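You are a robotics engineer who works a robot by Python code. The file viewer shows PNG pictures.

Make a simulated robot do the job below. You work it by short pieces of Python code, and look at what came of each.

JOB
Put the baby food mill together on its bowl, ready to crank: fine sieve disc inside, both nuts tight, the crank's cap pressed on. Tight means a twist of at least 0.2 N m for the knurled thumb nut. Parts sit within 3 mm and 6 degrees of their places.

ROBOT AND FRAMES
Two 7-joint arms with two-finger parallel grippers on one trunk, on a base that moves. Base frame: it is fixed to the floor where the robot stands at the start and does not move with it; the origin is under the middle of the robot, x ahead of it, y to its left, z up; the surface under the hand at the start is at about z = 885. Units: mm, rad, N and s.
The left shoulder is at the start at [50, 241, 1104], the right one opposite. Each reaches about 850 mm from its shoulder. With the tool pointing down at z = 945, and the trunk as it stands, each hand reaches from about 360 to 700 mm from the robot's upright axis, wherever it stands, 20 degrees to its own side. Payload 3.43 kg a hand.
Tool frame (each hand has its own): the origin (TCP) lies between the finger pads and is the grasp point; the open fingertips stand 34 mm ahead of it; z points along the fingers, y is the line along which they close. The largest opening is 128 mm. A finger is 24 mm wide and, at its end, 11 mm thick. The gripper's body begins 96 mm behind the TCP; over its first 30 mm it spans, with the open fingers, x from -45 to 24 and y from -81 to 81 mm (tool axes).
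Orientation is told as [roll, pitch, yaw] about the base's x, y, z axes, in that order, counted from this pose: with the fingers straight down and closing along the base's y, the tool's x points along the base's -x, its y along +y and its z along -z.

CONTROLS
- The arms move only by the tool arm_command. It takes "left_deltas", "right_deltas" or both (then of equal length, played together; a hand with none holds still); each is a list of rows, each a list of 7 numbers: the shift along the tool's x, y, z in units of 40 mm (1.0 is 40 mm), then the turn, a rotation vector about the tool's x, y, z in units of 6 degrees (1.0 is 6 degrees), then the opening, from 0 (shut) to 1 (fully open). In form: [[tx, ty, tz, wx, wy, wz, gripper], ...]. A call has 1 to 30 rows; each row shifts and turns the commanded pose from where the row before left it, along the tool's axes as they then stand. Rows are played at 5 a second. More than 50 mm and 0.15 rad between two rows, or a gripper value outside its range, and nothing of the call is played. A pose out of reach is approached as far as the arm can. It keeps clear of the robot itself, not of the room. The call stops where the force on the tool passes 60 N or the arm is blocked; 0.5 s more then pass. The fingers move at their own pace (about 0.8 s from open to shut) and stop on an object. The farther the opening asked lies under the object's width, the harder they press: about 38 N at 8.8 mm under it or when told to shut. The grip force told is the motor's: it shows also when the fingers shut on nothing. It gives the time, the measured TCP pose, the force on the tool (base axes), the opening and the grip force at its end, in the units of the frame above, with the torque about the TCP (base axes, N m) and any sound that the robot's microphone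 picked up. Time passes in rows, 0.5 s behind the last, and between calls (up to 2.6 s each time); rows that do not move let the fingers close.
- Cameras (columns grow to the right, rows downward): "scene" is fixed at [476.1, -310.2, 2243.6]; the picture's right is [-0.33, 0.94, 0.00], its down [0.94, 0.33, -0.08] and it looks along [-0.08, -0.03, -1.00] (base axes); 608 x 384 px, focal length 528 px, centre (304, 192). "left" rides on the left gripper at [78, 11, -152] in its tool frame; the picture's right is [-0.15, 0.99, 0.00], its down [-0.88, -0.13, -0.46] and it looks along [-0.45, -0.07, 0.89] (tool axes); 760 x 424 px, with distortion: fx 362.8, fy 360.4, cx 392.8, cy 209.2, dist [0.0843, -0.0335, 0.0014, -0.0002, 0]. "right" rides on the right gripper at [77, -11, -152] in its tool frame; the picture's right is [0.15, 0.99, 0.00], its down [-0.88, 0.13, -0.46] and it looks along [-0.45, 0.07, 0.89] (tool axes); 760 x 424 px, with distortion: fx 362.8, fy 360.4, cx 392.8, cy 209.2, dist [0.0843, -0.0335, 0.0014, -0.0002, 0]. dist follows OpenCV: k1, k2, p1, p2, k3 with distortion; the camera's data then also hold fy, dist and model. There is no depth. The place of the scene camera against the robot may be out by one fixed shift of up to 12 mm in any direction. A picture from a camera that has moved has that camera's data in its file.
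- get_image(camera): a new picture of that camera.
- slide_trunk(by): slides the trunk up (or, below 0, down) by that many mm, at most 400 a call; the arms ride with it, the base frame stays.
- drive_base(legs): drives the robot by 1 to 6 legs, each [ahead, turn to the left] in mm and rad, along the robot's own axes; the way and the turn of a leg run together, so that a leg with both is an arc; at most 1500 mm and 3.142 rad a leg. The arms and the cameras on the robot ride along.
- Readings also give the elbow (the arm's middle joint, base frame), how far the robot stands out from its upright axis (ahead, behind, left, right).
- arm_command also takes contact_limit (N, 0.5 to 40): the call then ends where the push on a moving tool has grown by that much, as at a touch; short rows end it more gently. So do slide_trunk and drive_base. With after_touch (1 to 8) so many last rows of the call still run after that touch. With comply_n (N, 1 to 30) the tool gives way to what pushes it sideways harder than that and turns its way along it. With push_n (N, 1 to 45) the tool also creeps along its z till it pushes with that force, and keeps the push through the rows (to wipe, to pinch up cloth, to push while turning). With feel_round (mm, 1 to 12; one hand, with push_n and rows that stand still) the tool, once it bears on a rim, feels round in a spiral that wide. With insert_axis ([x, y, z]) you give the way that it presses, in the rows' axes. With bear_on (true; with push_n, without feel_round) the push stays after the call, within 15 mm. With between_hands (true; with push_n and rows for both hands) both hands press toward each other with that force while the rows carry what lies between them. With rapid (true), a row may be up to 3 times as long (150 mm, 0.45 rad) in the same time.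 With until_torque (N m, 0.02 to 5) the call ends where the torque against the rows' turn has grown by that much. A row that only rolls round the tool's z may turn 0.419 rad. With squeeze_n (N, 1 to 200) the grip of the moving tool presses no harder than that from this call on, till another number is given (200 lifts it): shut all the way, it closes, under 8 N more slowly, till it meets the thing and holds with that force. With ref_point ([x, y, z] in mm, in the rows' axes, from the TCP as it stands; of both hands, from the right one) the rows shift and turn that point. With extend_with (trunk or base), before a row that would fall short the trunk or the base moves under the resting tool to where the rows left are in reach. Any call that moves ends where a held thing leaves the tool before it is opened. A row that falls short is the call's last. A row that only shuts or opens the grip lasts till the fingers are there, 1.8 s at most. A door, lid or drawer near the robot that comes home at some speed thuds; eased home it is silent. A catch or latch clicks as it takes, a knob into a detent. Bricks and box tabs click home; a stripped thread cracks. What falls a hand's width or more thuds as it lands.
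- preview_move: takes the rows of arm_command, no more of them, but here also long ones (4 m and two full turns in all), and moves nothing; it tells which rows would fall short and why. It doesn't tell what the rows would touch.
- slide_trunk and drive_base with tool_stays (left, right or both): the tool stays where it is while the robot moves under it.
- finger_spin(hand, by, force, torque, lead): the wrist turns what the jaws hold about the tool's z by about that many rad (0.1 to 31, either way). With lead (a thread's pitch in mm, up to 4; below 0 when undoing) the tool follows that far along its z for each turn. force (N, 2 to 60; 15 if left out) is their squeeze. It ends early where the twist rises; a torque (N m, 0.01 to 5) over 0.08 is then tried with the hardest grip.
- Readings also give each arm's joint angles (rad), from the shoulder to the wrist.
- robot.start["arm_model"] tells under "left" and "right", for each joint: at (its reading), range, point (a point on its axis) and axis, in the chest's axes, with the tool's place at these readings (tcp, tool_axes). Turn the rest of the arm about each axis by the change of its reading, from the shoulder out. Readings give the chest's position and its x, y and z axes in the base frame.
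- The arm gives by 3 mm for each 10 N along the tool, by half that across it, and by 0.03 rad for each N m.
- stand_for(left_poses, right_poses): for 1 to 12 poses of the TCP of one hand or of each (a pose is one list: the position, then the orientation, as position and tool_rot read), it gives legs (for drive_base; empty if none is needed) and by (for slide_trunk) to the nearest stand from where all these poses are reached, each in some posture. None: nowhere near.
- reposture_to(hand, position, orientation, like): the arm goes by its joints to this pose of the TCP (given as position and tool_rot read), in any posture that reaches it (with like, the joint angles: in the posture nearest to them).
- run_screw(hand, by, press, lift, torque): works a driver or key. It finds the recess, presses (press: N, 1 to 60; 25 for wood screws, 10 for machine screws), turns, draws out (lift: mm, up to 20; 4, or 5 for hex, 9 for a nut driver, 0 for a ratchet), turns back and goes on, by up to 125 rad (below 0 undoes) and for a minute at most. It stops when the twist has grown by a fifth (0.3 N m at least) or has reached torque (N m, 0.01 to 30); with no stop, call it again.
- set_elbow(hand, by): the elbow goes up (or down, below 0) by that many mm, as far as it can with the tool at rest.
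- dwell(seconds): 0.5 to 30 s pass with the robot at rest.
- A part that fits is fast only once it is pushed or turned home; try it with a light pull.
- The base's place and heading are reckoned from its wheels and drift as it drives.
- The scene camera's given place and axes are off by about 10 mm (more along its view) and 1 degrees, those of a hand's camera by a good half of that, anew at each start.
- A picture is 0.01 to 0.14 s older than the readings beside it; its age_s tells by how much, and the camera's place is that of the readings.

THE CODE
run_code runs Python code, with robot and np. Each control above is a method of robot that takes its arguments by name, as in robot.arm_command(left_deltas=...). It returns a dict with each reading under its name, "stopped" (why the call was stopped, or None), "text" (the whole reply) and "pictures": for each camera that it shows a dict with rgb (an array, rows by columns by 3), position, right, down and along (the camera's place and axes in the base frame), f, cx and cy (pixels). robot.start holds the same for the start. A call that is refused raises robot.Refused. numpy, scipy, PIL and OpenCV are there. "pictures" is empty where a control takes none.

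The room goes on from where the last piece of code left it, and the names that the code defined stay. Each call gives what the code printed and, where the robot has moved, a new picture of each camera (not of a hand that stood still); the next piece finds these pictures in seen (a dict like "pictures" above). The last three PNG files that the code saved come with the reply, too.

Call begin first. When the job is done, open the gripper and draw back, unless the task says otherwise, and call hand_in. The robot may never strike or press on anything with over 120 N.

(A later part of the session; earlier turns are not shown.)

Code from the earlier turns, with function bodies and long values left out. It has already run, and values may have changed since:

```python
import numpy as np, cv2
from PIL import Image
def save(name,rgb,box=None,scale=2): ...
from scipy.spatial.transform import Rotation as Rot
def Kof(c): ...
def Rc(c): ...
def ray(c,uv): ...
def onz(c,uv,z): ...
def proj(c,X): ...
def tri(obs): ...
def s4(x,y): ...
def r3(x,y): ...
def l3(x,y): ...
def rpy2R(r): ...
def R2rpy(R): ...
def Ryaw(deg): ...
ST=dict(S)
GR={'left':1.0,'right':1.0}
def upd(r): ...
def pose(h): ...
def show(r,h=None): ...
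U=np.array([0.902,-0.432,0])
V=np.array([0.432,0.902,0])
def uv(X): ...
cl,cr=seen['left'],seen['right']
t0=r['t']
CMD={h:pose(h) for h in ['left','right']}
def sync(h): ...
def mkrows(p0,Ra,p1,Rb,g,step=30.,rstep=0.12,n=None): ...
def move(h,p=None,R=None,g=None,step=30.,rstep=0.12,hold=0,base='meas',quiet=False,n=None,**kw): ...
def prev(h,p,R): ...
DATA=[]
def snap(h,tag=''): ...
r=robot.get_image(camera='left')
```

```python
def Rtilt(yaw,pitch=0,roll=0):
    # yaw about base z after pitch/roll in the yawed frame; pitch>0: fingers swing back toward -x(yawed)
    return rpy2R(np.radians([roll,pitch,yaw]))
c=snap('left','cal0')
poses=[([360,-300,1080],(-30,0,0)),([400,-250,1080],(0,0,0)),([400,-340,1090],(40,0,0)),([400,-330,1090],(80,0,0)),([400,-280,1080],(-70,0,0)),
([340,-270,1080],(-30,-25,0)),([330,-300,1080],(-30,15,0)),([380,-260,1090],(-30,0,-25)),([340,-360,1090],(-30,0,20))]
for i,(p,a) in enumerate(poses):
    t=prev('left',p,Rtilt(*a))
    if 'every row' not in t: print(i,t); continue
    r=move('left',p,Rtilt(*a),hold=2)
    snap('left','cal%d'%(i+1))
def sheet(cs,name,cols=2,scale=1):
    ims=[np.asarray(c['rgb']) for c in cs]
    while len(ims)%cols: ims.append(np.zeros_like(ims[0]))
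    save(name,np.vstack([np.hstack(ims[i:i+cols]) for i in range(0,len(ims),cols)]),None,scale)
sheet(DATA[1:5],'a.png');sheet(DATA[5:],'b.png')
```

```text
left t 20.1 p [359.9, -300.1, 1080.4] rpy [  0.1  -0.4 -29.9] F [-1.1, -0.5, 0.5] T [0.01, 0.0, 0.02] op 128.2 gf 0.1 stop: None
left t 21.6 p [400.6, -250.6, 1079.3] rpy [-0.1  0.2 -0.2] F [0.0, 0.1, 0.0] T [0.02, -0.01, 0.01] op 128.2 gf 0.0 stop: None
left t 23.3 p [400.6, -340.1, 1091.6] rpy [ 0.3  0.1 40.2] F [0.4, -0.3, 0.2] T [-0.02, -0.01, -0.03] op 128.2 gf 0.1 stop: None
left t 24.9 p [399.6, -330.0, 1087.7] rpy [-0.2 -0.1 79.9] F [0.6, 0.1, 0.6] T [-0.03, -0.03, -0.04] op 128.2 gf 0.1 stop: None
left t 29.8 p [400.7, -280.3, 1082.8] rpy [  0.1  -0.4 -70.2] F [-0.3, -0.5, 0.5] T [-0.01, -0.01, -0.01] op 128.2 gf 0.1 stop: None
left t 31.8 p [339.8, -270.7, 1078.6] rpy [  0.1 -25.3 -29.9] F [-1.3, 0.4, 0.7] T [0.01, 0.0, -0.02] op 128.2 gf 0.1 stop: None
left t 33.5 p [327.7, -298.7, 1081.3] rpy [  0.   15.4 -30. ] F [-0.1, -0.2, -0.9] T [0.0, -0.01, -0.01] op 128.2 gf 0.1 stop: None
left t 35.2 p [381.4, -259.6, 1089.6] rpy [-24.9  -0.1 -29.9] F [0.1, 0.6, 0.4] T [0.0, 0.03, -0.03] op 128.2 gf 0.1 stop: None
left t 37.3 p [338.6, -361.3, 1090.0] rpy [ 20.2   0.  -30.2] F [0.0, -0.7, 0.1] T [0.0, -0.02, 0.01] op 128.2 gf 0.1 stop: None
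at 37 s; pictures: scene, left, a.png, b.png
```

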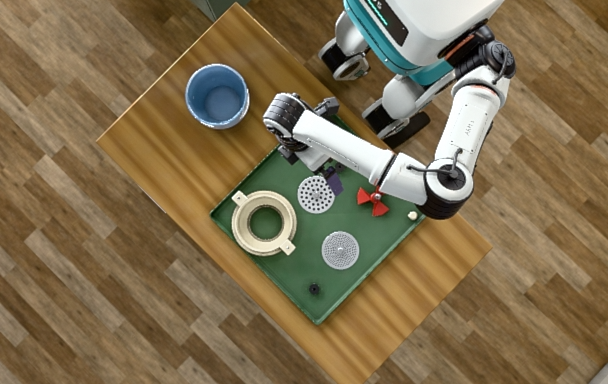

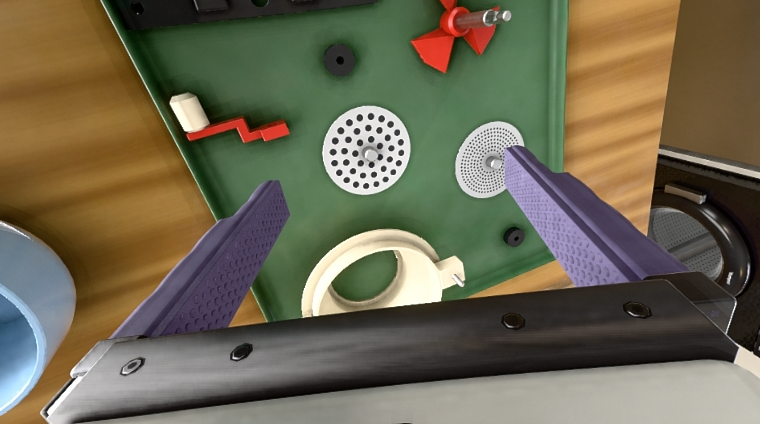

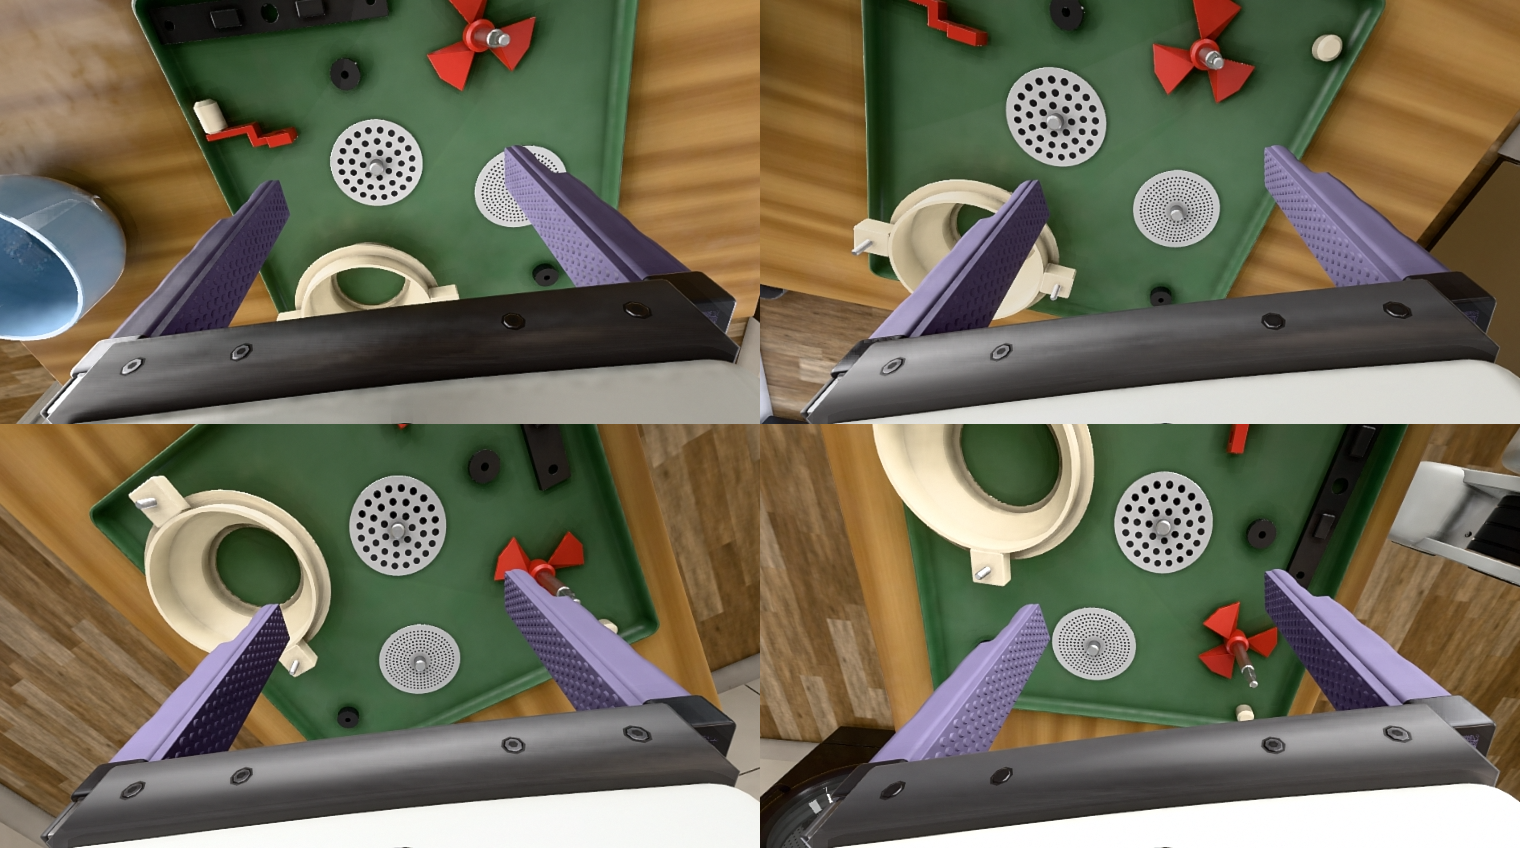

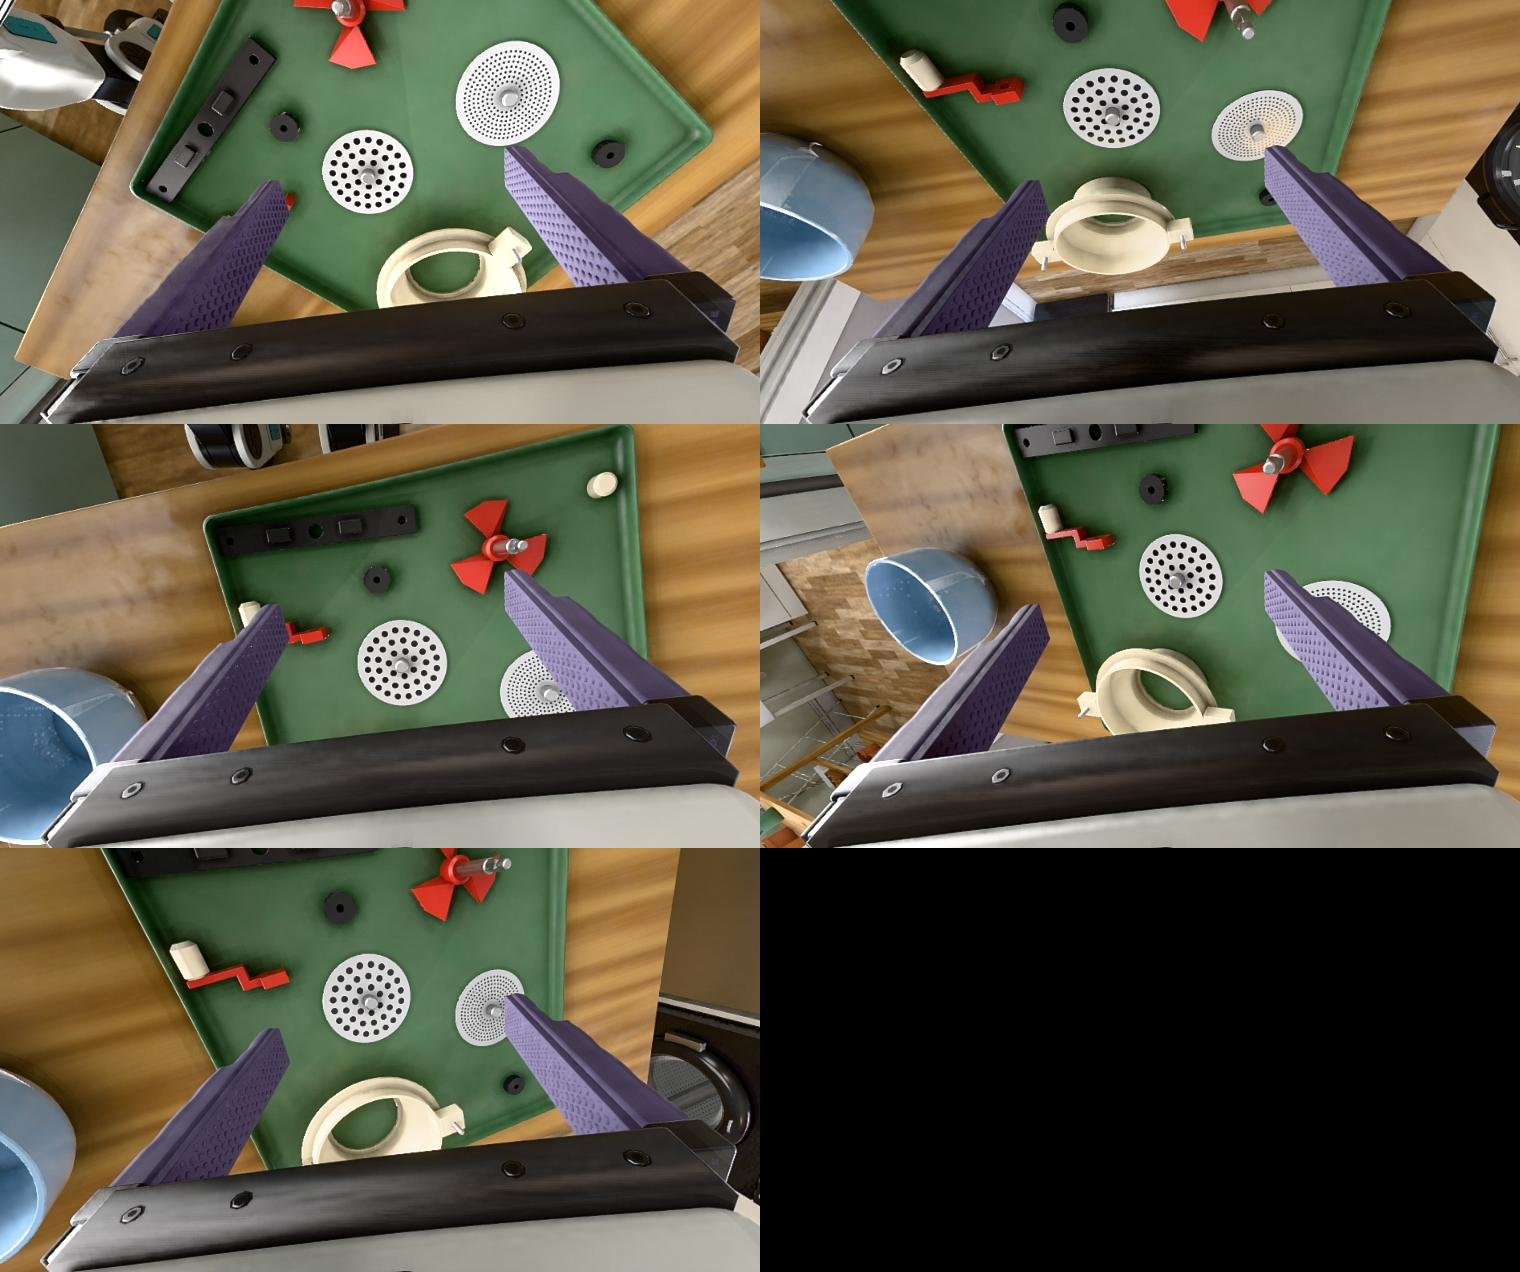

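```python
for c in DATA:
    t=c['tR'].T@(c['position']-c['tp']); Rm=c['tR'].T@Rc(c)
    print(c['tag'],t,np.degrees(Rot.from_matrix(Rm).as_rotvec()),c['age_s'])
def blobs(c,X,rad=60):
    g=cv2.cvtColor(np.asarray(c['rgb']),cv2.COLOR_RGB2GRAY)
    rgb=np.asarray(c['rgb']).astype(int)
    m=((rgb.min(2)>120)&(np.abs(rgb[...,0]-rgb[...,2])<25)).astype(np.uint8)
    n,lab,st,ce=cv2.connectedComponentsWithStats(m)
    u=proj(c,X)
    best=None
    for i in range(1,n):
        if st[i,4]>1200 and np.linalg.norm(ce[i]-u)<rad:
            if best is None or np.linalg.norm(ce[i]-u)<np.linalg.norm(ce[best]-u): best=i
    if best is None: return None,None
    mm=(lab==best).astype(np.uint8)
    cs,_=cv2.findContours(mm,cv2.RETR_EXTERNAL,cv2.CHAIN_APPROX_NONE)
    full=np.zeros_like(mm); cv2.drawContours(full,cs,-1,1,-1)
    holes=((full>0)&(mm==0)).astype(np.uint8)
    n2,l2,s2,c2=cv2.connectedComponentsWithStats(holes,connectivity=4)
    out=[]
    wv=np.median(g[mm>0])
    for j in range(1,n2):
        if 5<s2[j,4]<150:
            k=cv2.dilate((l2==j).astype(np.uint8),np.ones((3,3)))>0
            w=np.clip(wv*0.9-g[k].astype(float),0,None); ys,xs=np.nonzero(k)
            out.append([(w*xs).sum()/w.sum(),(w*ys).sum()/w.sum()])
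    return np.array(out),cs[0].reshape(-1,2)
for c in DATA:
    b,cont=blobs(c,[395,-325,888])
    W=onz(c,cont,888); 
    A=np.c_[2*W[:,:2],np.ones(len(W))]; s=np.linalg.lstsq(A,(W[:,:2]**2).sum(1),rcond=None)[0]
    c['holes']=b; c['cc']=s[:2]
    print(c['tag'],len(b),s[:2],np.sqrt(s[2]+s[0]**2+s[1]**2))
```

```text
cal0 [  76.53   11.55 -152.97] [-20.03 -23.23  96.37] 0.095
cal1 [  75.65   14.04 -152.71] [-20.01 -23.22  96.41] 0.11
cal2 [  77.01   10.94 -154.18] [-20.12 -23.23  96.33] 0.108
cal3 [  76.47   10.37 -152.59] [-19.97 -23.4   96.44] 0.107
cal4 [  77.43   10.62 -152.92] [-19.97 -23.19  96.38] 0.088
cal5 [  77.82   11.42 -152.53] [-19.99 -23.34  96.36] 0.083
cal6 [  76.93   11.08 -153.41] [-20.06 -23.14  96.41] 0.098
cal7 [  75.86   11.81 -152.46] [-19.98 -23.12  96.34] 0.096
cal8 [  76.55   12.35 -153.59] [-19.97 -23.19  96.4 ] 0.094
cal9 [  76.99   12.32 -152.08] [-20.06 -23.21  96.26] 0.109
cal0 41 [ 387.52 -342.47] 45.92569934731677
cal1 41 [ 391.13 -341.9 ] 45.76418042903961
cal2 40 [ 390.52 -341.33] 45.86159197398799
cal3 41 [ 391.78 -341.32] 45.825909470250934
cal4 41 [ 388.19 -339.45] 45.697935901358434
cal5 41 [ 386.96 -344.26] 46.0320371950968
cal6 41 [ 392.08 -345.59] 46.05397634572734
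cal7 41 [ 386.5 -342. ] 45.856906680706395
cal8 41 [ 387.82 -344.46] 45.913989104630176
cal9 41 [ 390.07 -341.99] 45.9042433780341
at 37 s; pictures: none, as the robot has not moved
```

```python
from scipy.optimize import least_squares
from scipy.spatial import cKDTree
# reference pattern from cal3
ref=onz(DATA[3],DATA[3]['holes'],888)[:,:2]; refc=DATA[3]['cc']
print(np.sort(np.linalg.norm(ref-refc,axis=1)))
def match(c):
    W=onz(c,c['holes'],888)[:,:2]-c['cc']+refc
    d,i=cKDTree(ref).query(W); ok=d<2.0
    return i[ok],c['holes'][ok]
for c in DATA: c['m']=match(c); print(len(c['m'][0]),end=' ')
def corr(c,x,e=None,src='cam'):
    c2=dict(c); R=Rc(c); p=np.array(c['position'],float)
    p2=p+R@x[:3]; R2=R@Rot.from_rotvec(x[3:6]).as_matrix()
    if e is not None:
        p2=p2+e[:3]; R2=Rot.from_rotvec(e[3:6]).as_matrix()@R2
    c2['position']=p2; c2['right'],c2['down'],c2['along']=R2.T
    return c2
def ba(cs,sp=0.7,sr=0.002):
    N=len(ref)
    def f(z):
        x=z[:6]; zz=z[6]; pts=np.c_[z[7:7+2*N].reshape(-1,2),np.full(N,zz)]; E=z[7+2*N:].reshape(-1,6)
        out=[x[:3]/6,x[3:]/0.012]
        for c,e in zip(cs,E):
            i,u=c['m']; out.append(((proj(corr(c,x,e),pts[i])-u)/0.25).ravel())
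            out+= [e[:3]/sp,e[3:]/sr]
        return np.concatenate(out)
    z0=np.r_[np.zeros(6),888,ref.ravel(),np.zeros(6*len(cs))]
    s=least_squares(f,z0,x_scale=np.r_[1,1,1,.003,.003,.003,1,np.ones(2*N),np.tile([1,1,1,.003,.003,.003],len(cs))])
    cov=np.linalg.inv(s.jac.T@s.jac)
    return s,np.sqrt(np.diag(cov))
s,sd=ba(DATA)
N=len(ref)
print('\n',s.x[:3],np.degrees(s.x[3:6]),s.x[6],'sd',sd[:3],np.degrees(sd[3:6]),sd[6],'rms',np.sqrt(np.mean(s.fun**2)))
E=s.x[7+2*N:].reshape(-1,6); print(np.c_[E[:,:3],np.degrees(E[:,3:])])
print(s.x[7:7+2*N].reshape(-1,2).mean(0))
```

```text
[ 7.75  8.4  13.41 13.44 13.45 13.46 13.54 13.66 24.74 24.77 24.83 24.86
 24.88 24.88 24.91 24.95 25.   25.05 25.05 25.06 25.08 35.97 36.02 36.08
 36.08 36.11 36.11 36.13 36.17 36.22 36.23 36.24 36.28 36.28 36.3  36.3
 36.32 36.35 36.36 36.38 36.41]
39 39 38 41 39 39 38 39 39 39 
 [-0.16  0.16 -9.83] [-0.06  0.09  0.07] 891.6986846491949 sd [1.09 1.07 2.19] [0.13 0.17 0.24] 1.5560915378876599 rms 0.27612749041952456
[[ 0.41 -0.11 -0.07 -0.02 -0.05 -0.  ]
 [-1.1  -0.38  0.53 -0.09  0.14 -0.06]
 [ 0.09 -0.04 -0.29  0.01  0.01  0.02]
 [-0.5   0.36 -0.53  0.04  0.1   0.02]
 [ 0.48  0.07  0.41  0.02 -0.09  0.02]
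 [ 0.52  0.06 -0.42  0.06 -0.08 -0.02]
 [-0.28  0.55  0.04  0.02 -0.    0.05]
 [ 0.22  0.03  0.14  0.   -0.04 -0.02]
 [ 0.17 -0.49  0.02 -0.05 -0.04 -0.02]
 [-0.   -0.05  0.17 -0.02  0.    0.03]]
[ 387.95 -341.8 ]
at 37 s; pictures: none, as the robot has not moved
```

```python
XC={'left':s.x[:6].copy(),'right':np.zeros(6)}
def C(c): return corr(c,XC[c['hand']])
from PIL import ImageDraw
def crop(c,box,scale=4,grid=20,pts=None,gamma=1.0):
    a=np.asarray(c['rgb']).astype(np.uint8)
    if gamma!=1: a=(255*(a/255.)**gamma).astype(np.uint8)
    box=[int(b) for b in box]
    im=Image.fromarray(a).crop(box); im=im.resize((int(im.width*scale),int(im.height*scale)),Image.BICUBIC)
    d=ImageDraw.Draw(im)
    T=lambda u,v:((u-box[0]+0.5)*scale,(v-box[1]+0.5)*scale)
    if grid:
        for x in range((box[0]//grid+1)*grid,box[2],grid):
            X=T(x,0)[0]; d.line([(X,0),(X,8)],fill=(255,255,0)); d.text((X+2,8),str(x),fill=(255,255,0))
        for y in range((box[1]//grid+1)*grid,box[3],grid):
            Y=T(0,y)[1]; d.line([(0,Y),(8,Y)],fill=(255,255,0)); d.text((10,Y-5),str(y),fill=(255,255,0))
    if pts is not None:
        cols=[(0,255,255),(255,0,255),(255,255,0),(0,0,255),(0,255,0),(255,128,0)]
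        for k,pp in enumerate(pts):
            pp=np.atleast_2d(pp)
            for u,v in pp:
                X,Y=T(u,v)
                if len(pp)>8: d.ellipse([X-1,Y-1,X+1,Y+1],fill=cols[k%6])
                else: d.line([(X-4,Y),(X+4,Y)],fill=cols[k%6]); d.line([(X,Y-4),(X,Y+4)],fill=cols[k%6])
    return im
def around(c,X,w=60,h=None,scale=4,pts3=None,**kw):
    cc=C(c) if 'hand' in c else c
    u=proj(cc,X); h=h or w
    pts=None if pts3 is None else [proj(cc,np.atleast_2d(p)) for p in pts3]
    return crop(c,(u[0]-w,u[1]-h,u[0]+w,u[1]+h),scale,pts=pts,**kw)
def tile(ims,name,cols=3):
    w=max(i.width for i in ims);h=max(i.height for i in ims);rows=(len(ims)+cols-1)//cols
    o=Image.new('RGB',(w*cols,h*rows))
    for k,i in enumerate(ims): o.paste(i,((k%cols)*w,(k//cols)*h))
    o.save(name)
def T3(obs): 
    X,res=tri([(C(c),u) for c,u in obs]); return X,np.array(res).ravel()
tip=T3([(DATA[0],(496,126)),(DATA[1],(504,40)),(DATA[4],(494,260)),(DATA[9],(506,16)),(DATA[6],(488,34))]);print(tip)
st1=T3([(DATA[2],(96,251)),(DATA[3],(139,78)),(DATA[6],(285,268)),(DATA[8],(321,291))]);print(st1)
st2=T3([(DATA[2],(295,297)),(DATA[3],(294,246)),(DATA[6],(424,247)),(DATA[9],(462,283))]);print(st2)
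tile([around(DATA[i],tip[0]-[0,0,50],60) for i in [0,2,4,7,1,9]],'a.png')
bc=(st1[0]+st2[0])/2
tile([around(DATA[i],bc-[0,0,45],110,90,3.3) for i in [3,6,8,9]],'b.png',2)
```

```text
(array([ 350.27, -199.22,  978.96]), array([-0.4,  0.4, -2.8, -1.1, -1.3,  0.8,  1. , -0.2,  0.8, -0.7]))
(array([ 459.51, -516.99,  969.39]), array([ 1. ,  0.1,  1.3,  0.5, -1.1, -0.7, -0.4,  1.3]))
(array([ 533.18, -364.25,  973.36]), array([-0.8, -0.6,  0.2,  0.8,  0.5, -0.2, -0.3,  0.2]))
at 37 s; pictures: a.png, b.png
```

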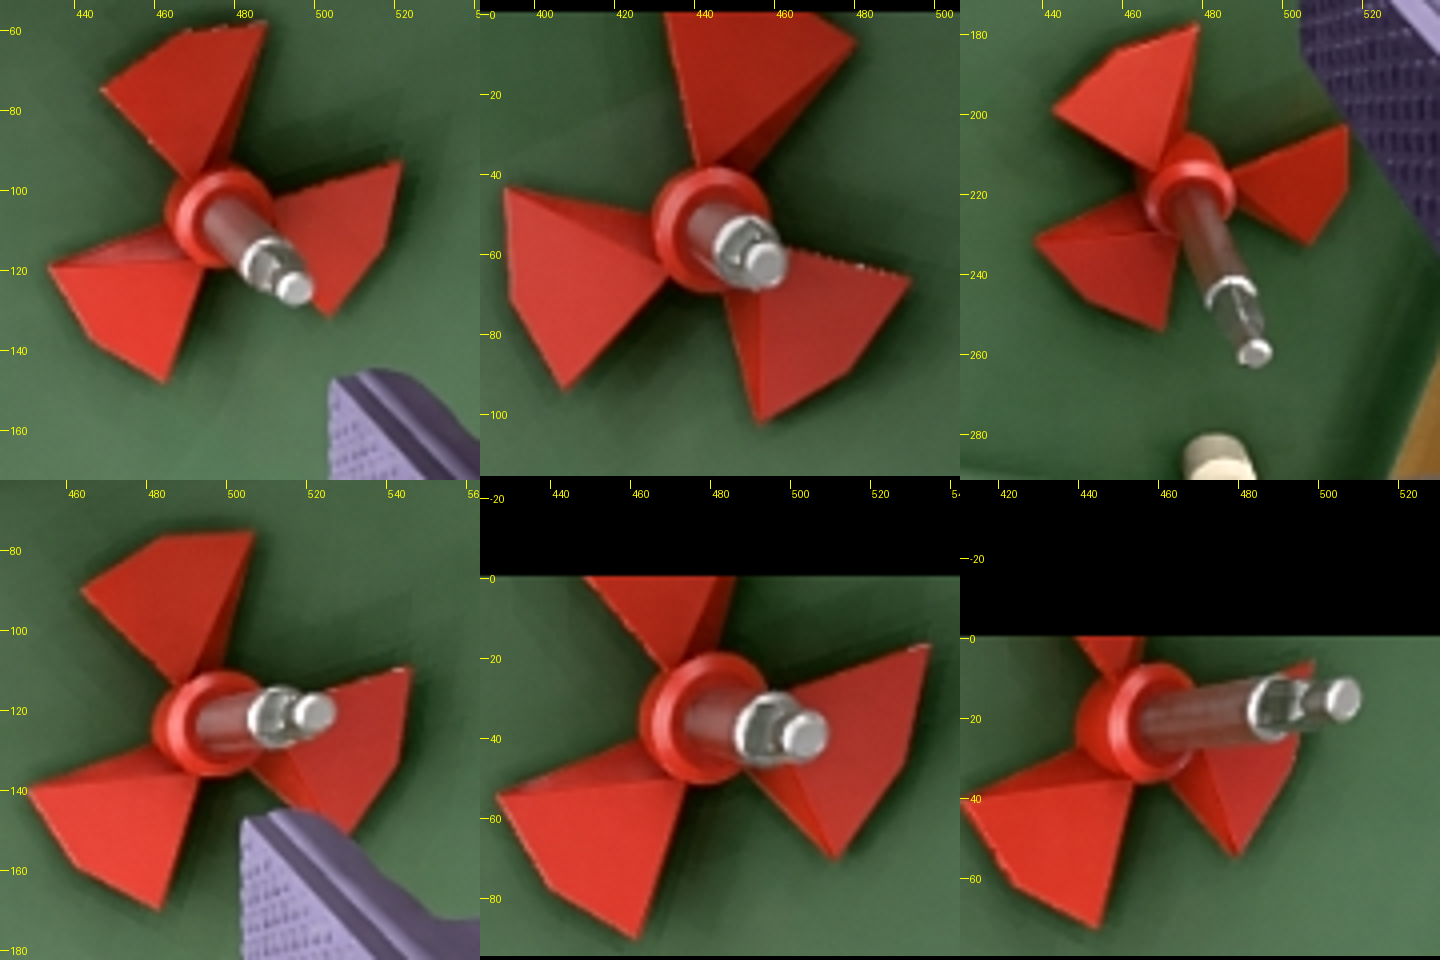

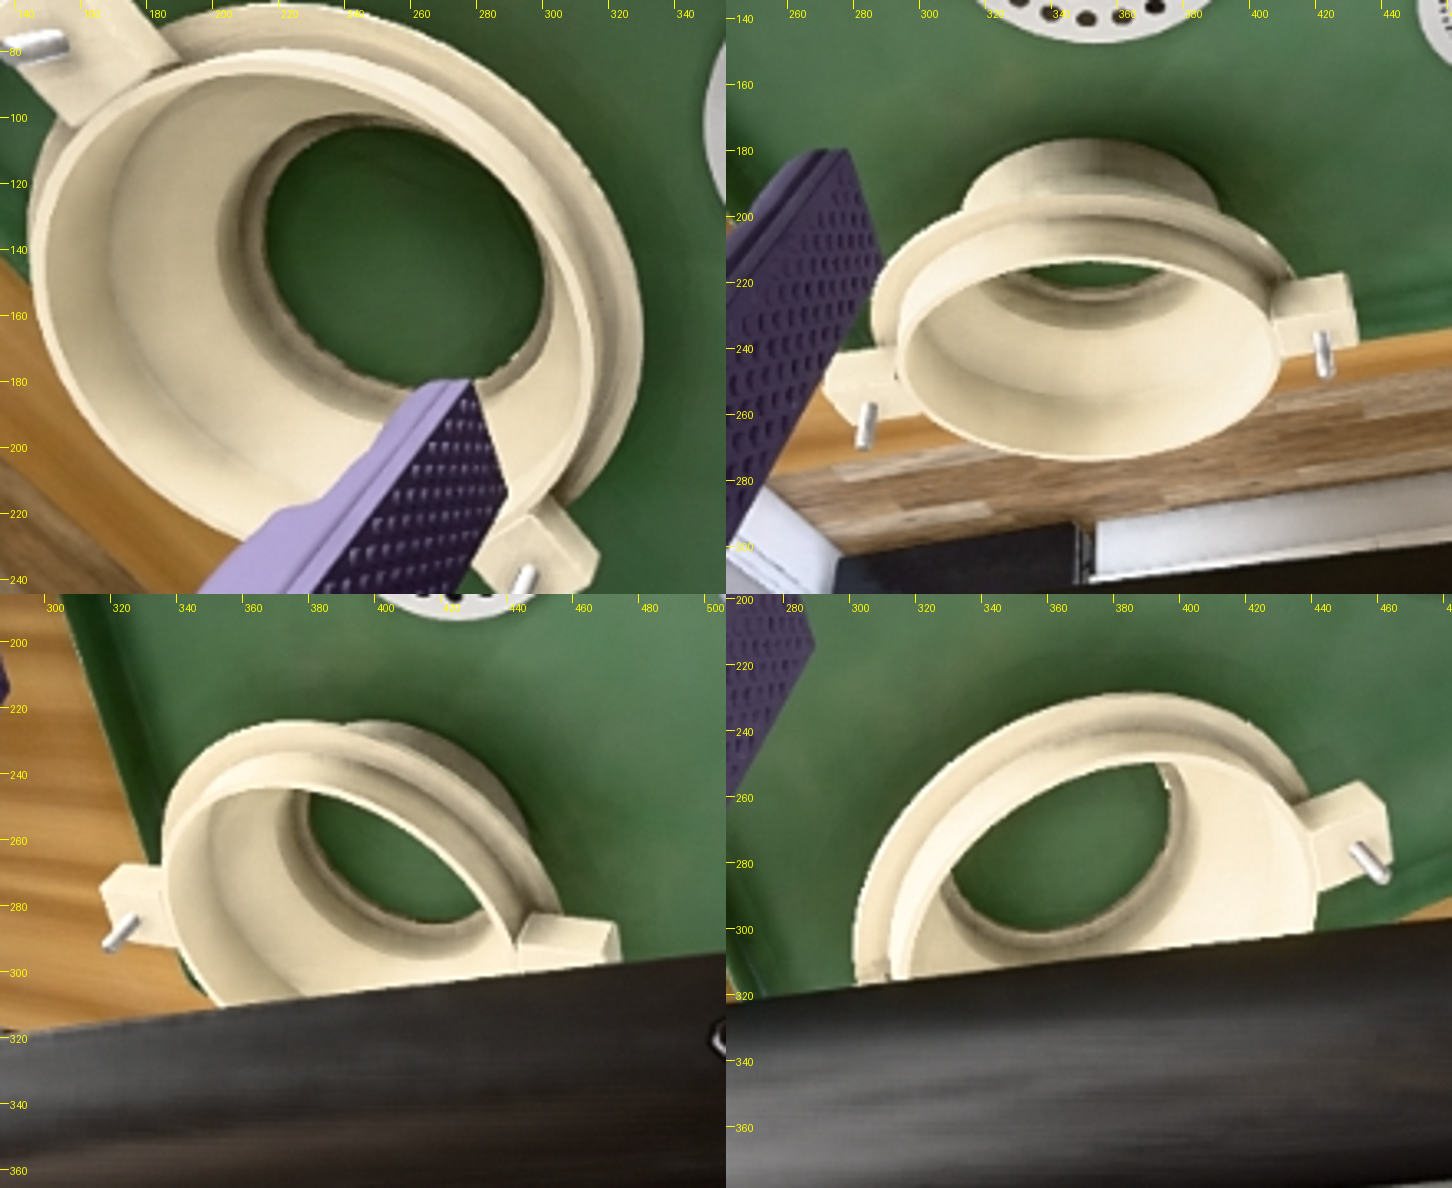

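```python
def gpts(op=128,h='left'):
    P=[]
    for s_ in (-1,1):
        for z in np.linspace(-96,34,14):
            th=11 if z>0 else 22
            for x in (-12,0,12):
                P+= [[x,s_*op/2,z],[x,s_*(op/2+th),z]]
    for x in (-45,-10,24):
        for y in np.linspace(-85,85,9):
            P+=[[x,y,-96],[x,y,-126],[x,y,-160]]
    sy=11 if h=='left' else -11
    for x in (55,100):
        for y in (-28,28):
            for z in (-135,-180): P.append([x,y+sy,z])
    for a in np.linspace(0,6.28,9):
        for z in (-180,-236,-280): P.append([52*np.cos(a),52*np.sin(a),z])
    return np.array(P,float)
OBS={'rotor':(350,-199,12,982),'rotorb':(350,-199,48,915),'body':(496,-440,100,975),'bowl':(228,-640,85,995)}
def clear(p,R,op=128,h='left',floor=905,skip=()):
    W=gpts(op,h)@R.T+p; best=(W[:,2].min()-floor,'floor')
    for k,(x,y,r,z) in OBS.items():
        if k in skip: continue
        dr=np.hypot(W[:,0]-x,W[:,1]-y)-r; dz=W[:,2]-z
        d=np.where((dr>0)&(dz>0),np.hypot(dr,dz),np.maximum(dr,dz)).min()
        if d<best[0]: best=(d,k)
    return best
def pathclear(h,p1,R1,**kw):
    p0,Ra=pose(h); rv=Rot.from_matrix(Ra.T@R1).as_rotvec()
    return min(clear(p0+(np.array(p1)-p0)*t,Ra@Rot.from_rotvec(rv*t).as_matrix(),ST[h+'_opening'],h,**kw) for t in np.linspace(0.05,1,20))
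def lookpose(X,R,d,off=15):
    # target d mm ahead of TCP along tool z, off mm toward the camera side
    return np.array(X,float)-R@np.array([off,0,d])
def go(h,p,R,minclear=12,**kw):
    cl_=pathclear(h,p,R)
    if cl_[0]<minclear: print('NOT CLEAR',cl_); return None
    t=prev(h,p,R)
    if 'every row' not in t: print('REACH',t); return None
    return move(h,p,R,**kw)
def look(h,X,a,d,tag,off=15):
    R=Rtilt(*a); p=lookpose(X,R,d,off)
    r=go(h,p,R,hold=2)
    if r is None: return None
    upd(robot.dwell(seconds=0.5))
    c=snap(h,tag); c['X']=np.array(X,float); return c
crank=[272,-410,895]
n0=len(DATA)
look('left',crank,(-30,0,0),75,'crank')
look('left',crank,(-30,-25,0),80,'crank')
look('left',crank,(-30,20,0),80,'crank')
look('left',[240,-320,892],(-30,10,0),80,'bridge')
look('left',[305,-305,895],(-30,0,0),70,'nutA')
print([ (c['tag'],c['tR'].T@(c['position']-c['tp'])) for c in DATA[n0:]])
sheet(DATA[n0:],'a.png')
```

```text
left t 39.0 p [286.7, -418.2, 969.7] rpy [ -0.2   0.1 -29.7] F [-0.5, -0.4, 0.4] T [-0.01, 0.02, 0.03] op 128.2 gf 0.0 stop: None
left t 40.9 p [253.9, -397.4, 975.5] rpy [  0.1 -24.9 -30.1] F [-0.1, 0.7, -0.7] T [-0.01, -0.01, -0.03] op 128.2 gf 0.1 stop: None
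left t 43.3 p [308.0, -431.3, 962.9] rpy [ -0.3  20.  -30.4] F [0.0, 0.0, -0.1] T [0.01, 0.03, 0.02] op 128.2 gf 0.1 stop: None
left t 45.1 p [263.7, -335.1, 969.5] rpy [  0.2  10.  -30.1] F [0.1, -0.3, -0.5] T [0.0, -0.01, 0.0] op 128.2 gf 0.0 stop: None
left t 46.4 p [318.6, -312.5, 965.6] rpy [  0.1   0.1 -30.2] F [-0.2, -1.2, -0.9] T [0.0, -0.04, -0.01] op 128.2 gf 0.0 stop: None
[('crank', array([  76.58,   11.3 , -154.27])), ('crank', array([  77.11,   11.32, -152.22])), ('crank', array([  78.07,   12.21, -153.43])), ('bridge', array([  77.21,   11.76, -153.93])), ('nutA', array([  78.07,   12.27, -152.19]))]
at 47 s; pictures: scene, left, a.png
```

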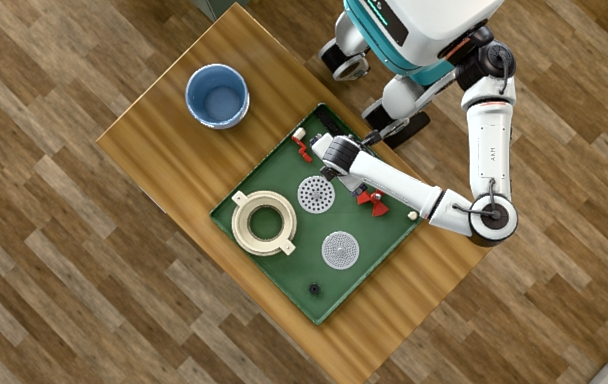

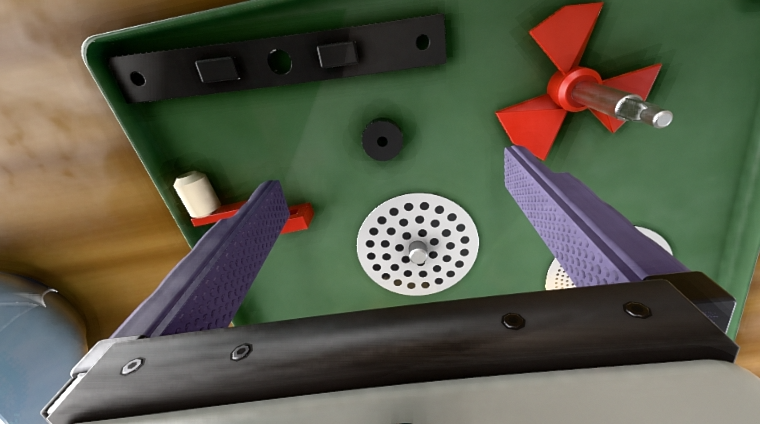

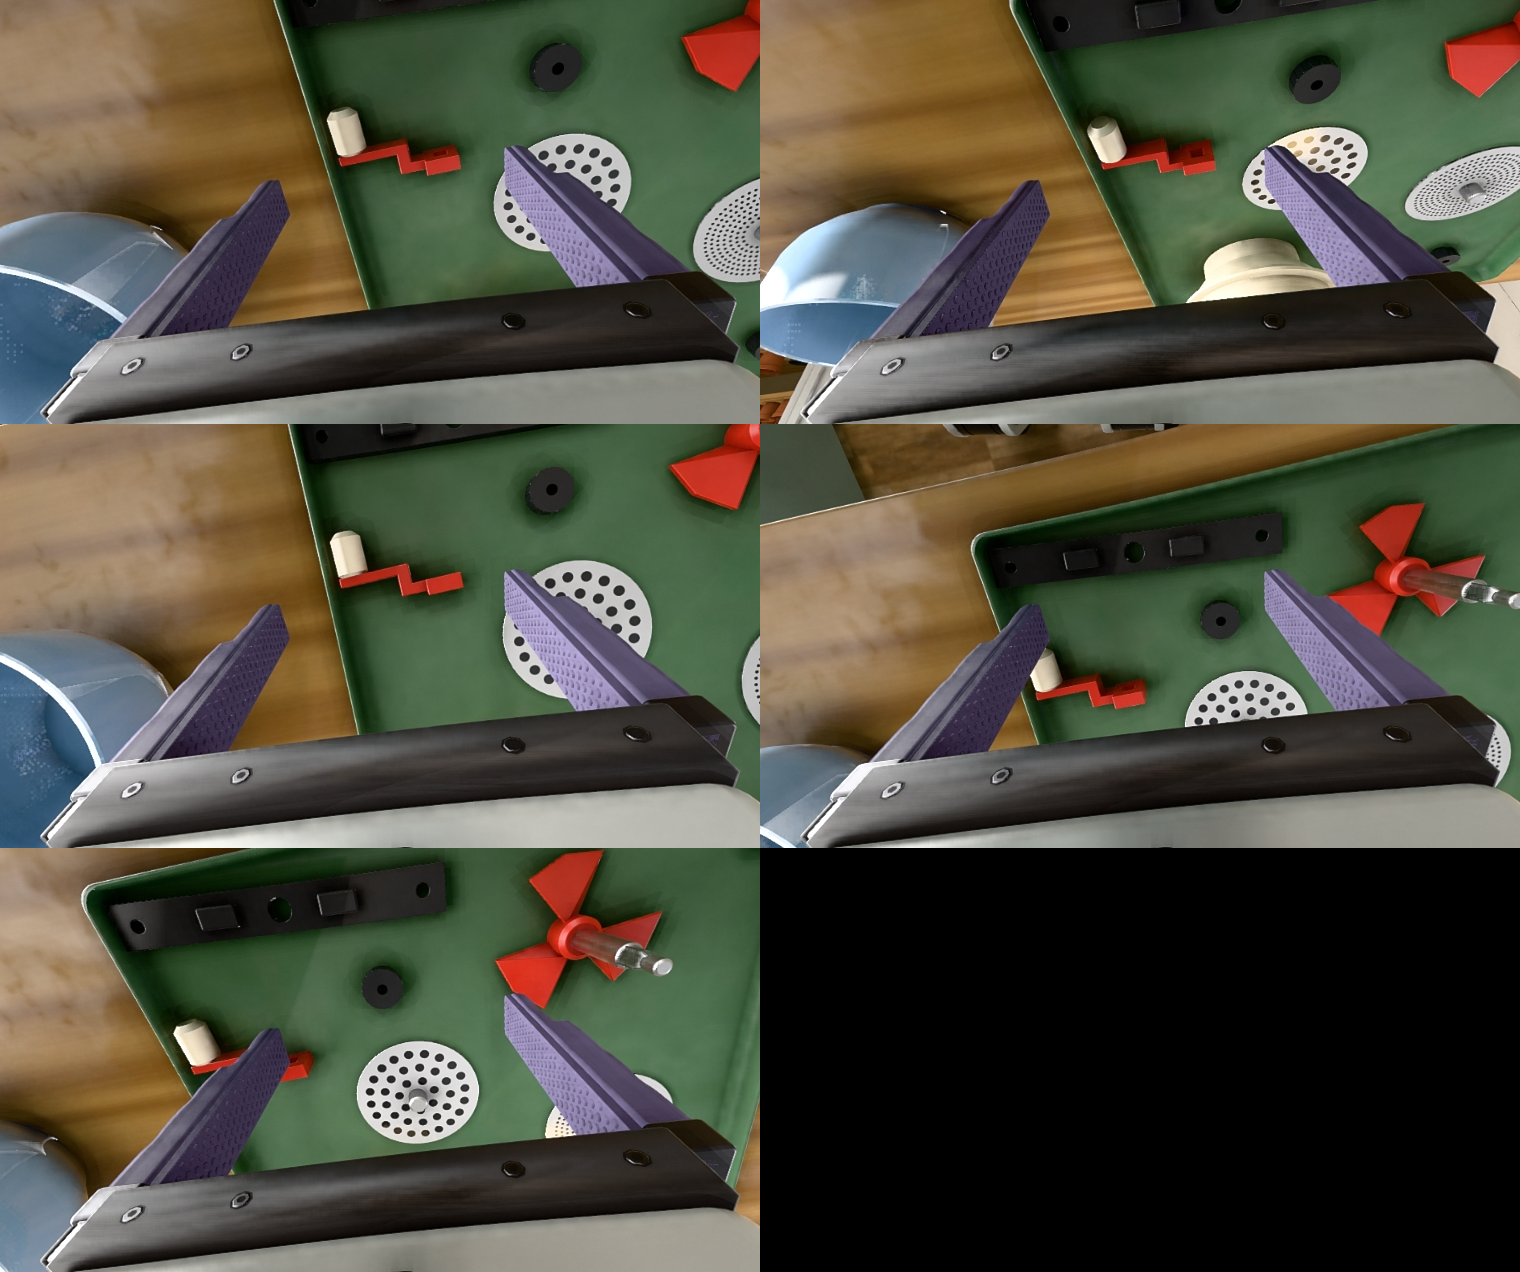

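```python
tile([crop(DATA[10],(320,95,470,185),5),crop(DATA[11],(320,95,470,185),5),crop(DATA[12],(320,95,470,185),5),crop(DATA[13],(255,210,405,300),5)],'a.png',2)
tile([crop(DATA[14],(540,60,690,150),5),crop(DATA[13],(610,120,760,210),5),crop(DATA[11],(480,40,630,130),5,gamma=0.5),crop(DATA[14],(310,100,460,190),5,gamma=0.5)],'b.png',2)
tile([crop(DATA[14],(100,0,460,115),4,gamma=0.5),crop(DATA[13],(200,70,560,185),4,gamma=0.5)],'c.png',1)
```

```text
at 47 s; pictures: a.png, b.png, c.png
```

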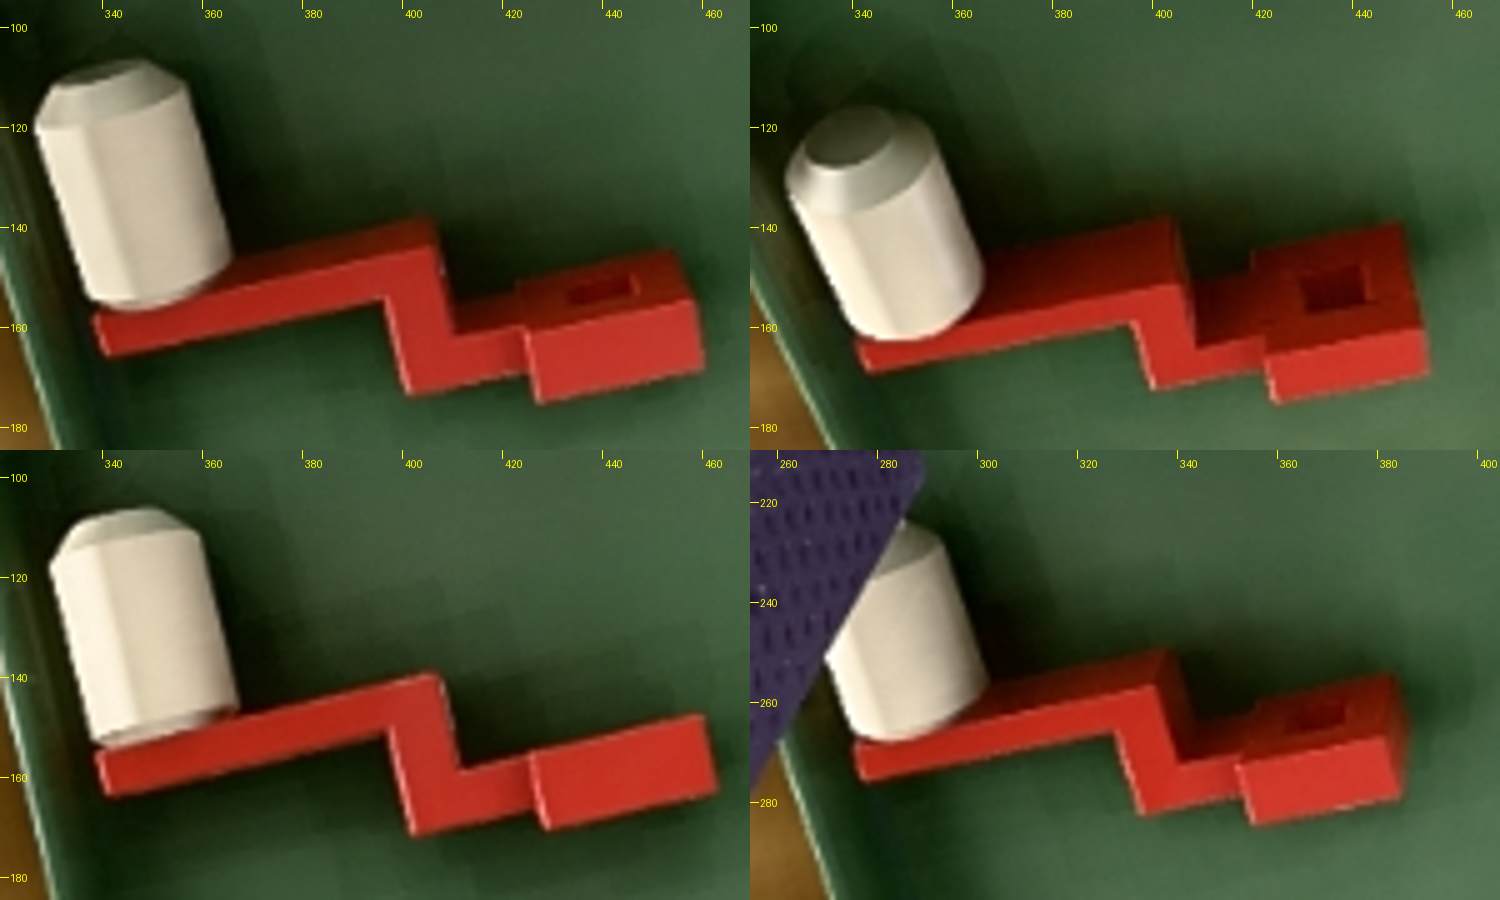

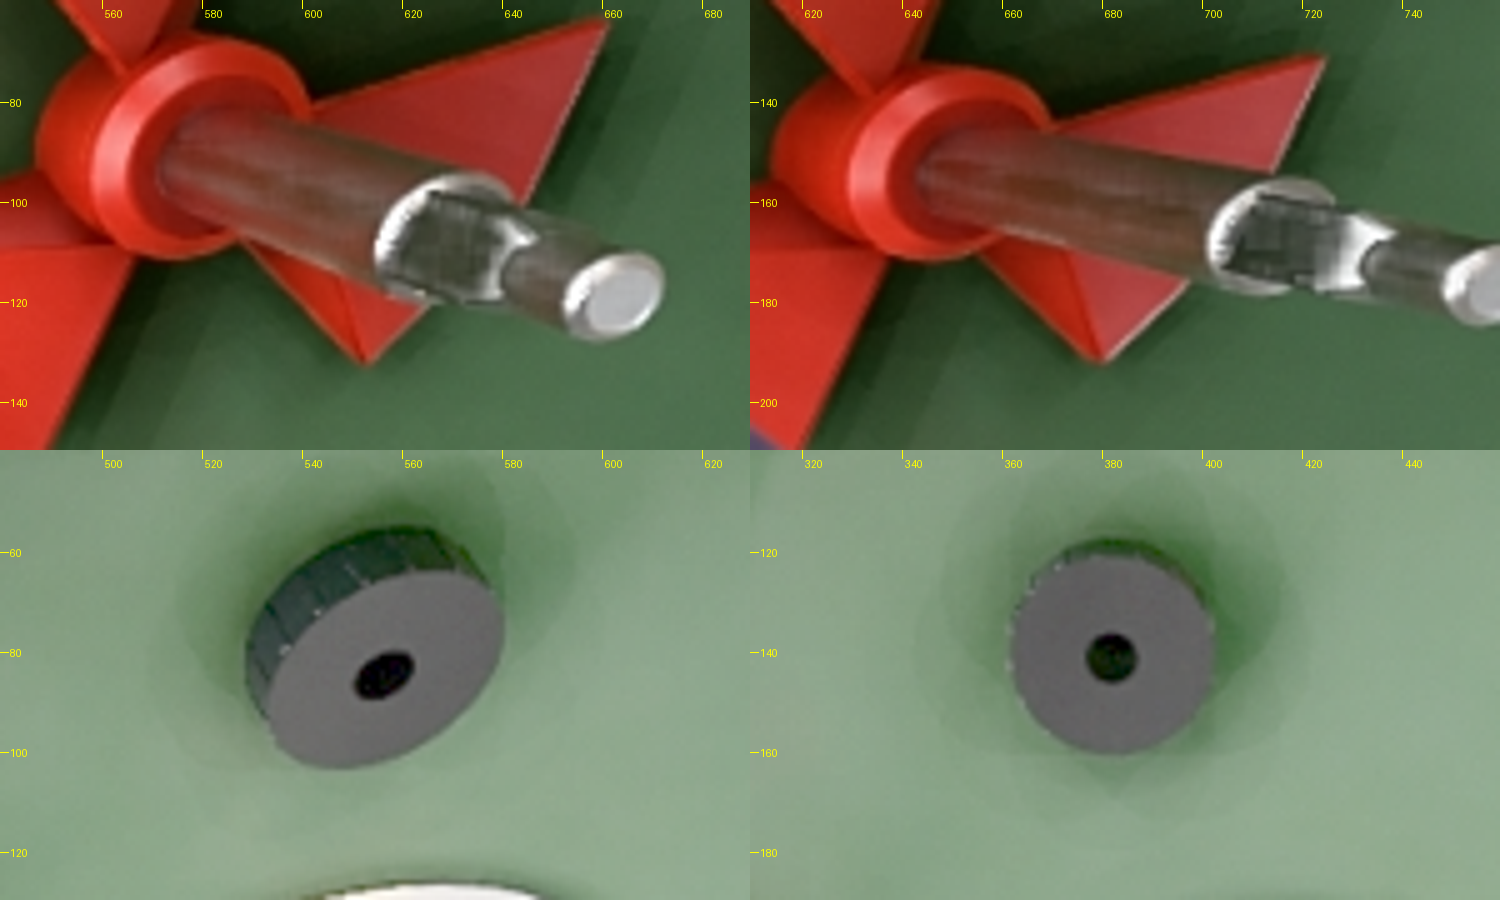

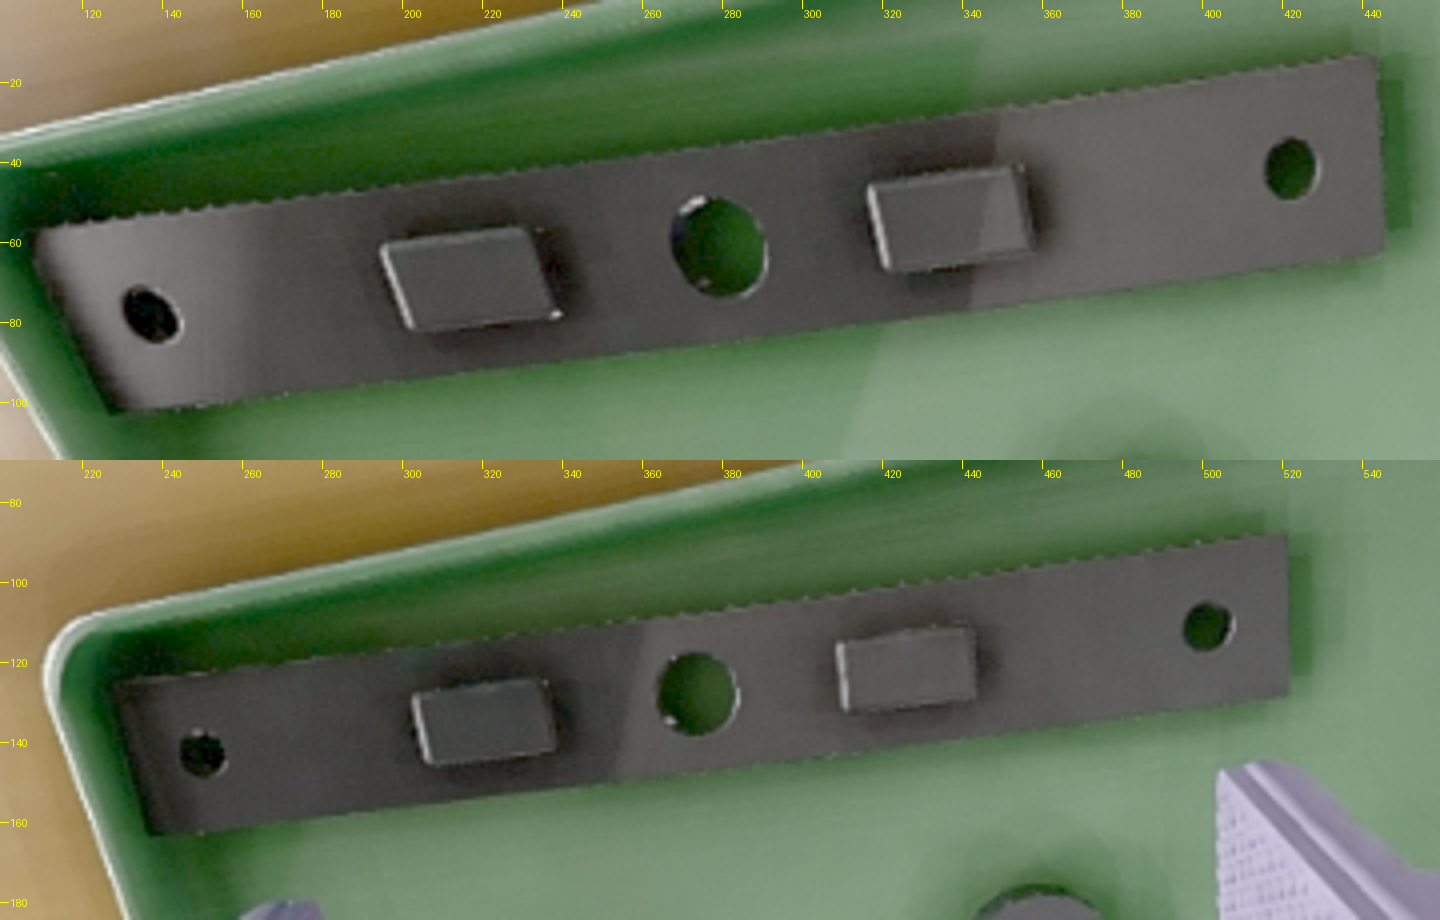

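```python
n0=len(DATA)
move('left',[330,-280,1060],Ryaw(-30))
look('left',[350,-199,965],(-30,-30,0),70,'rotor')
look('left',[350,-199,965],(-30,0,0),65,'rotor')
look('left',[350,-199,965],(30,-20,0),70,'rotor')
move('left',[370,-100,1050],Ryaw(0))
look('left',[375,-95,900],(0,0,0),75,'cap')
look('left',[375,-95,900],(40,-25,0),80,'cap')
move('left',[450,-190,1060],Ryaw(0))
look('left',[512,-238,893],(0,0,0),75,'fine')
look('left',[600,-262,895],(-20,-15,0),80,'nutB')
look('left',[600,-262,895],(-40,0,0),110,'nutB')
sheet(DATA[n0:n0+4],'a.png');sheet(DATA[n0+4:],'b.png')
```

```text
left t 48.3 p [330.6, -281.0, 1059.8] rpy [ -0.1  -0.2 -29.7] F [0.0, -0.9, 0.5] T [0.0, -0.02, 0.02] op 128.2 gf 0.0 stop: None
REACH left hand would fall short: row 3, 4 (row 3: joint 4 at its end (1 is at the shoulder); short by 9.0 mm and 0.052 rad; the last pose is in reach with the trunk moved by -150.0 mm; with extend_with the robot looks for a place from which the rows are in reach)
left t 49.6 p [360.8, -206.9, 1029.7] rpy [  0.    0.2 -30.1] F [0.5, -0.2, -0.6] T [0.0, 0.02, -0.03] op 128.2 gf 0.0 stop: None
left t 52.5 p [342.9, -203.7, 1036.5] rpy [ -0.3 -19.8  30.3] F [-0.2, -1.4, -0.5] T [-0.01, -0.02, 0.0] op 128.2 gf 0.0 stop: None
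left t 54.8 p [369.4, -99.9, 1050.3] rpy [-0.1 -0.1 -0.1] F [-0.1, -0.1, -1.2] T [0.0, 0.0, -0.01] op 128.2 gf 0.0 stop: None
left t 56.0 p [389.2, -92.5, 975.9] rpy [ 0.  -0.1 -0.1] F [1.0, 0.0, 0.8] T [0.0, -0.03, 0.01] op 128.2 gf 0.0 stop: None
left t 58.3 p [360.5, -108.3, 977.5] rpy [  0.1 -25.3  39.8] F [0.0, 0.1, -0.7] T [0.0, 0.0, -0.02] op 128.2 gf 0.1 stop: None
left t 60.7 p [450.9, -189.6, 1062.4] rpy [0.1 0.5 0.2] F [0.0, -0.2, -0.2] T [0.02, 0.04, -0.01] op 128.2 gf 0.0 stop: None
left t 62.3 p [526.7, -237.8, 966.8] rpy [-0.1  0.   0.2] F [0.4, -0.4, 0.1] T [0.01, -0.01, 0.05] op 128.2 gf 0.0 stop: None
left t 64.1 p [595.3, -259.0, 976.1] rpy [  0.  -14.8 -19.9] F [0.1, 0.5, -0.3] T [0.0, 0.06, -0.01] op 128.2 gf 0.1 stop: None
REACH left hand would fall short: row 4 (row 4: joint 7 at its end (1 is at the shoulder); short by 6.0 mm and 0.07 rad; another posture of the arm reaches the last pose; with extend_with the robot looks for a place from which the rows are in reach)
at 65 s; pictures: scene, left, a.png, b.png
```

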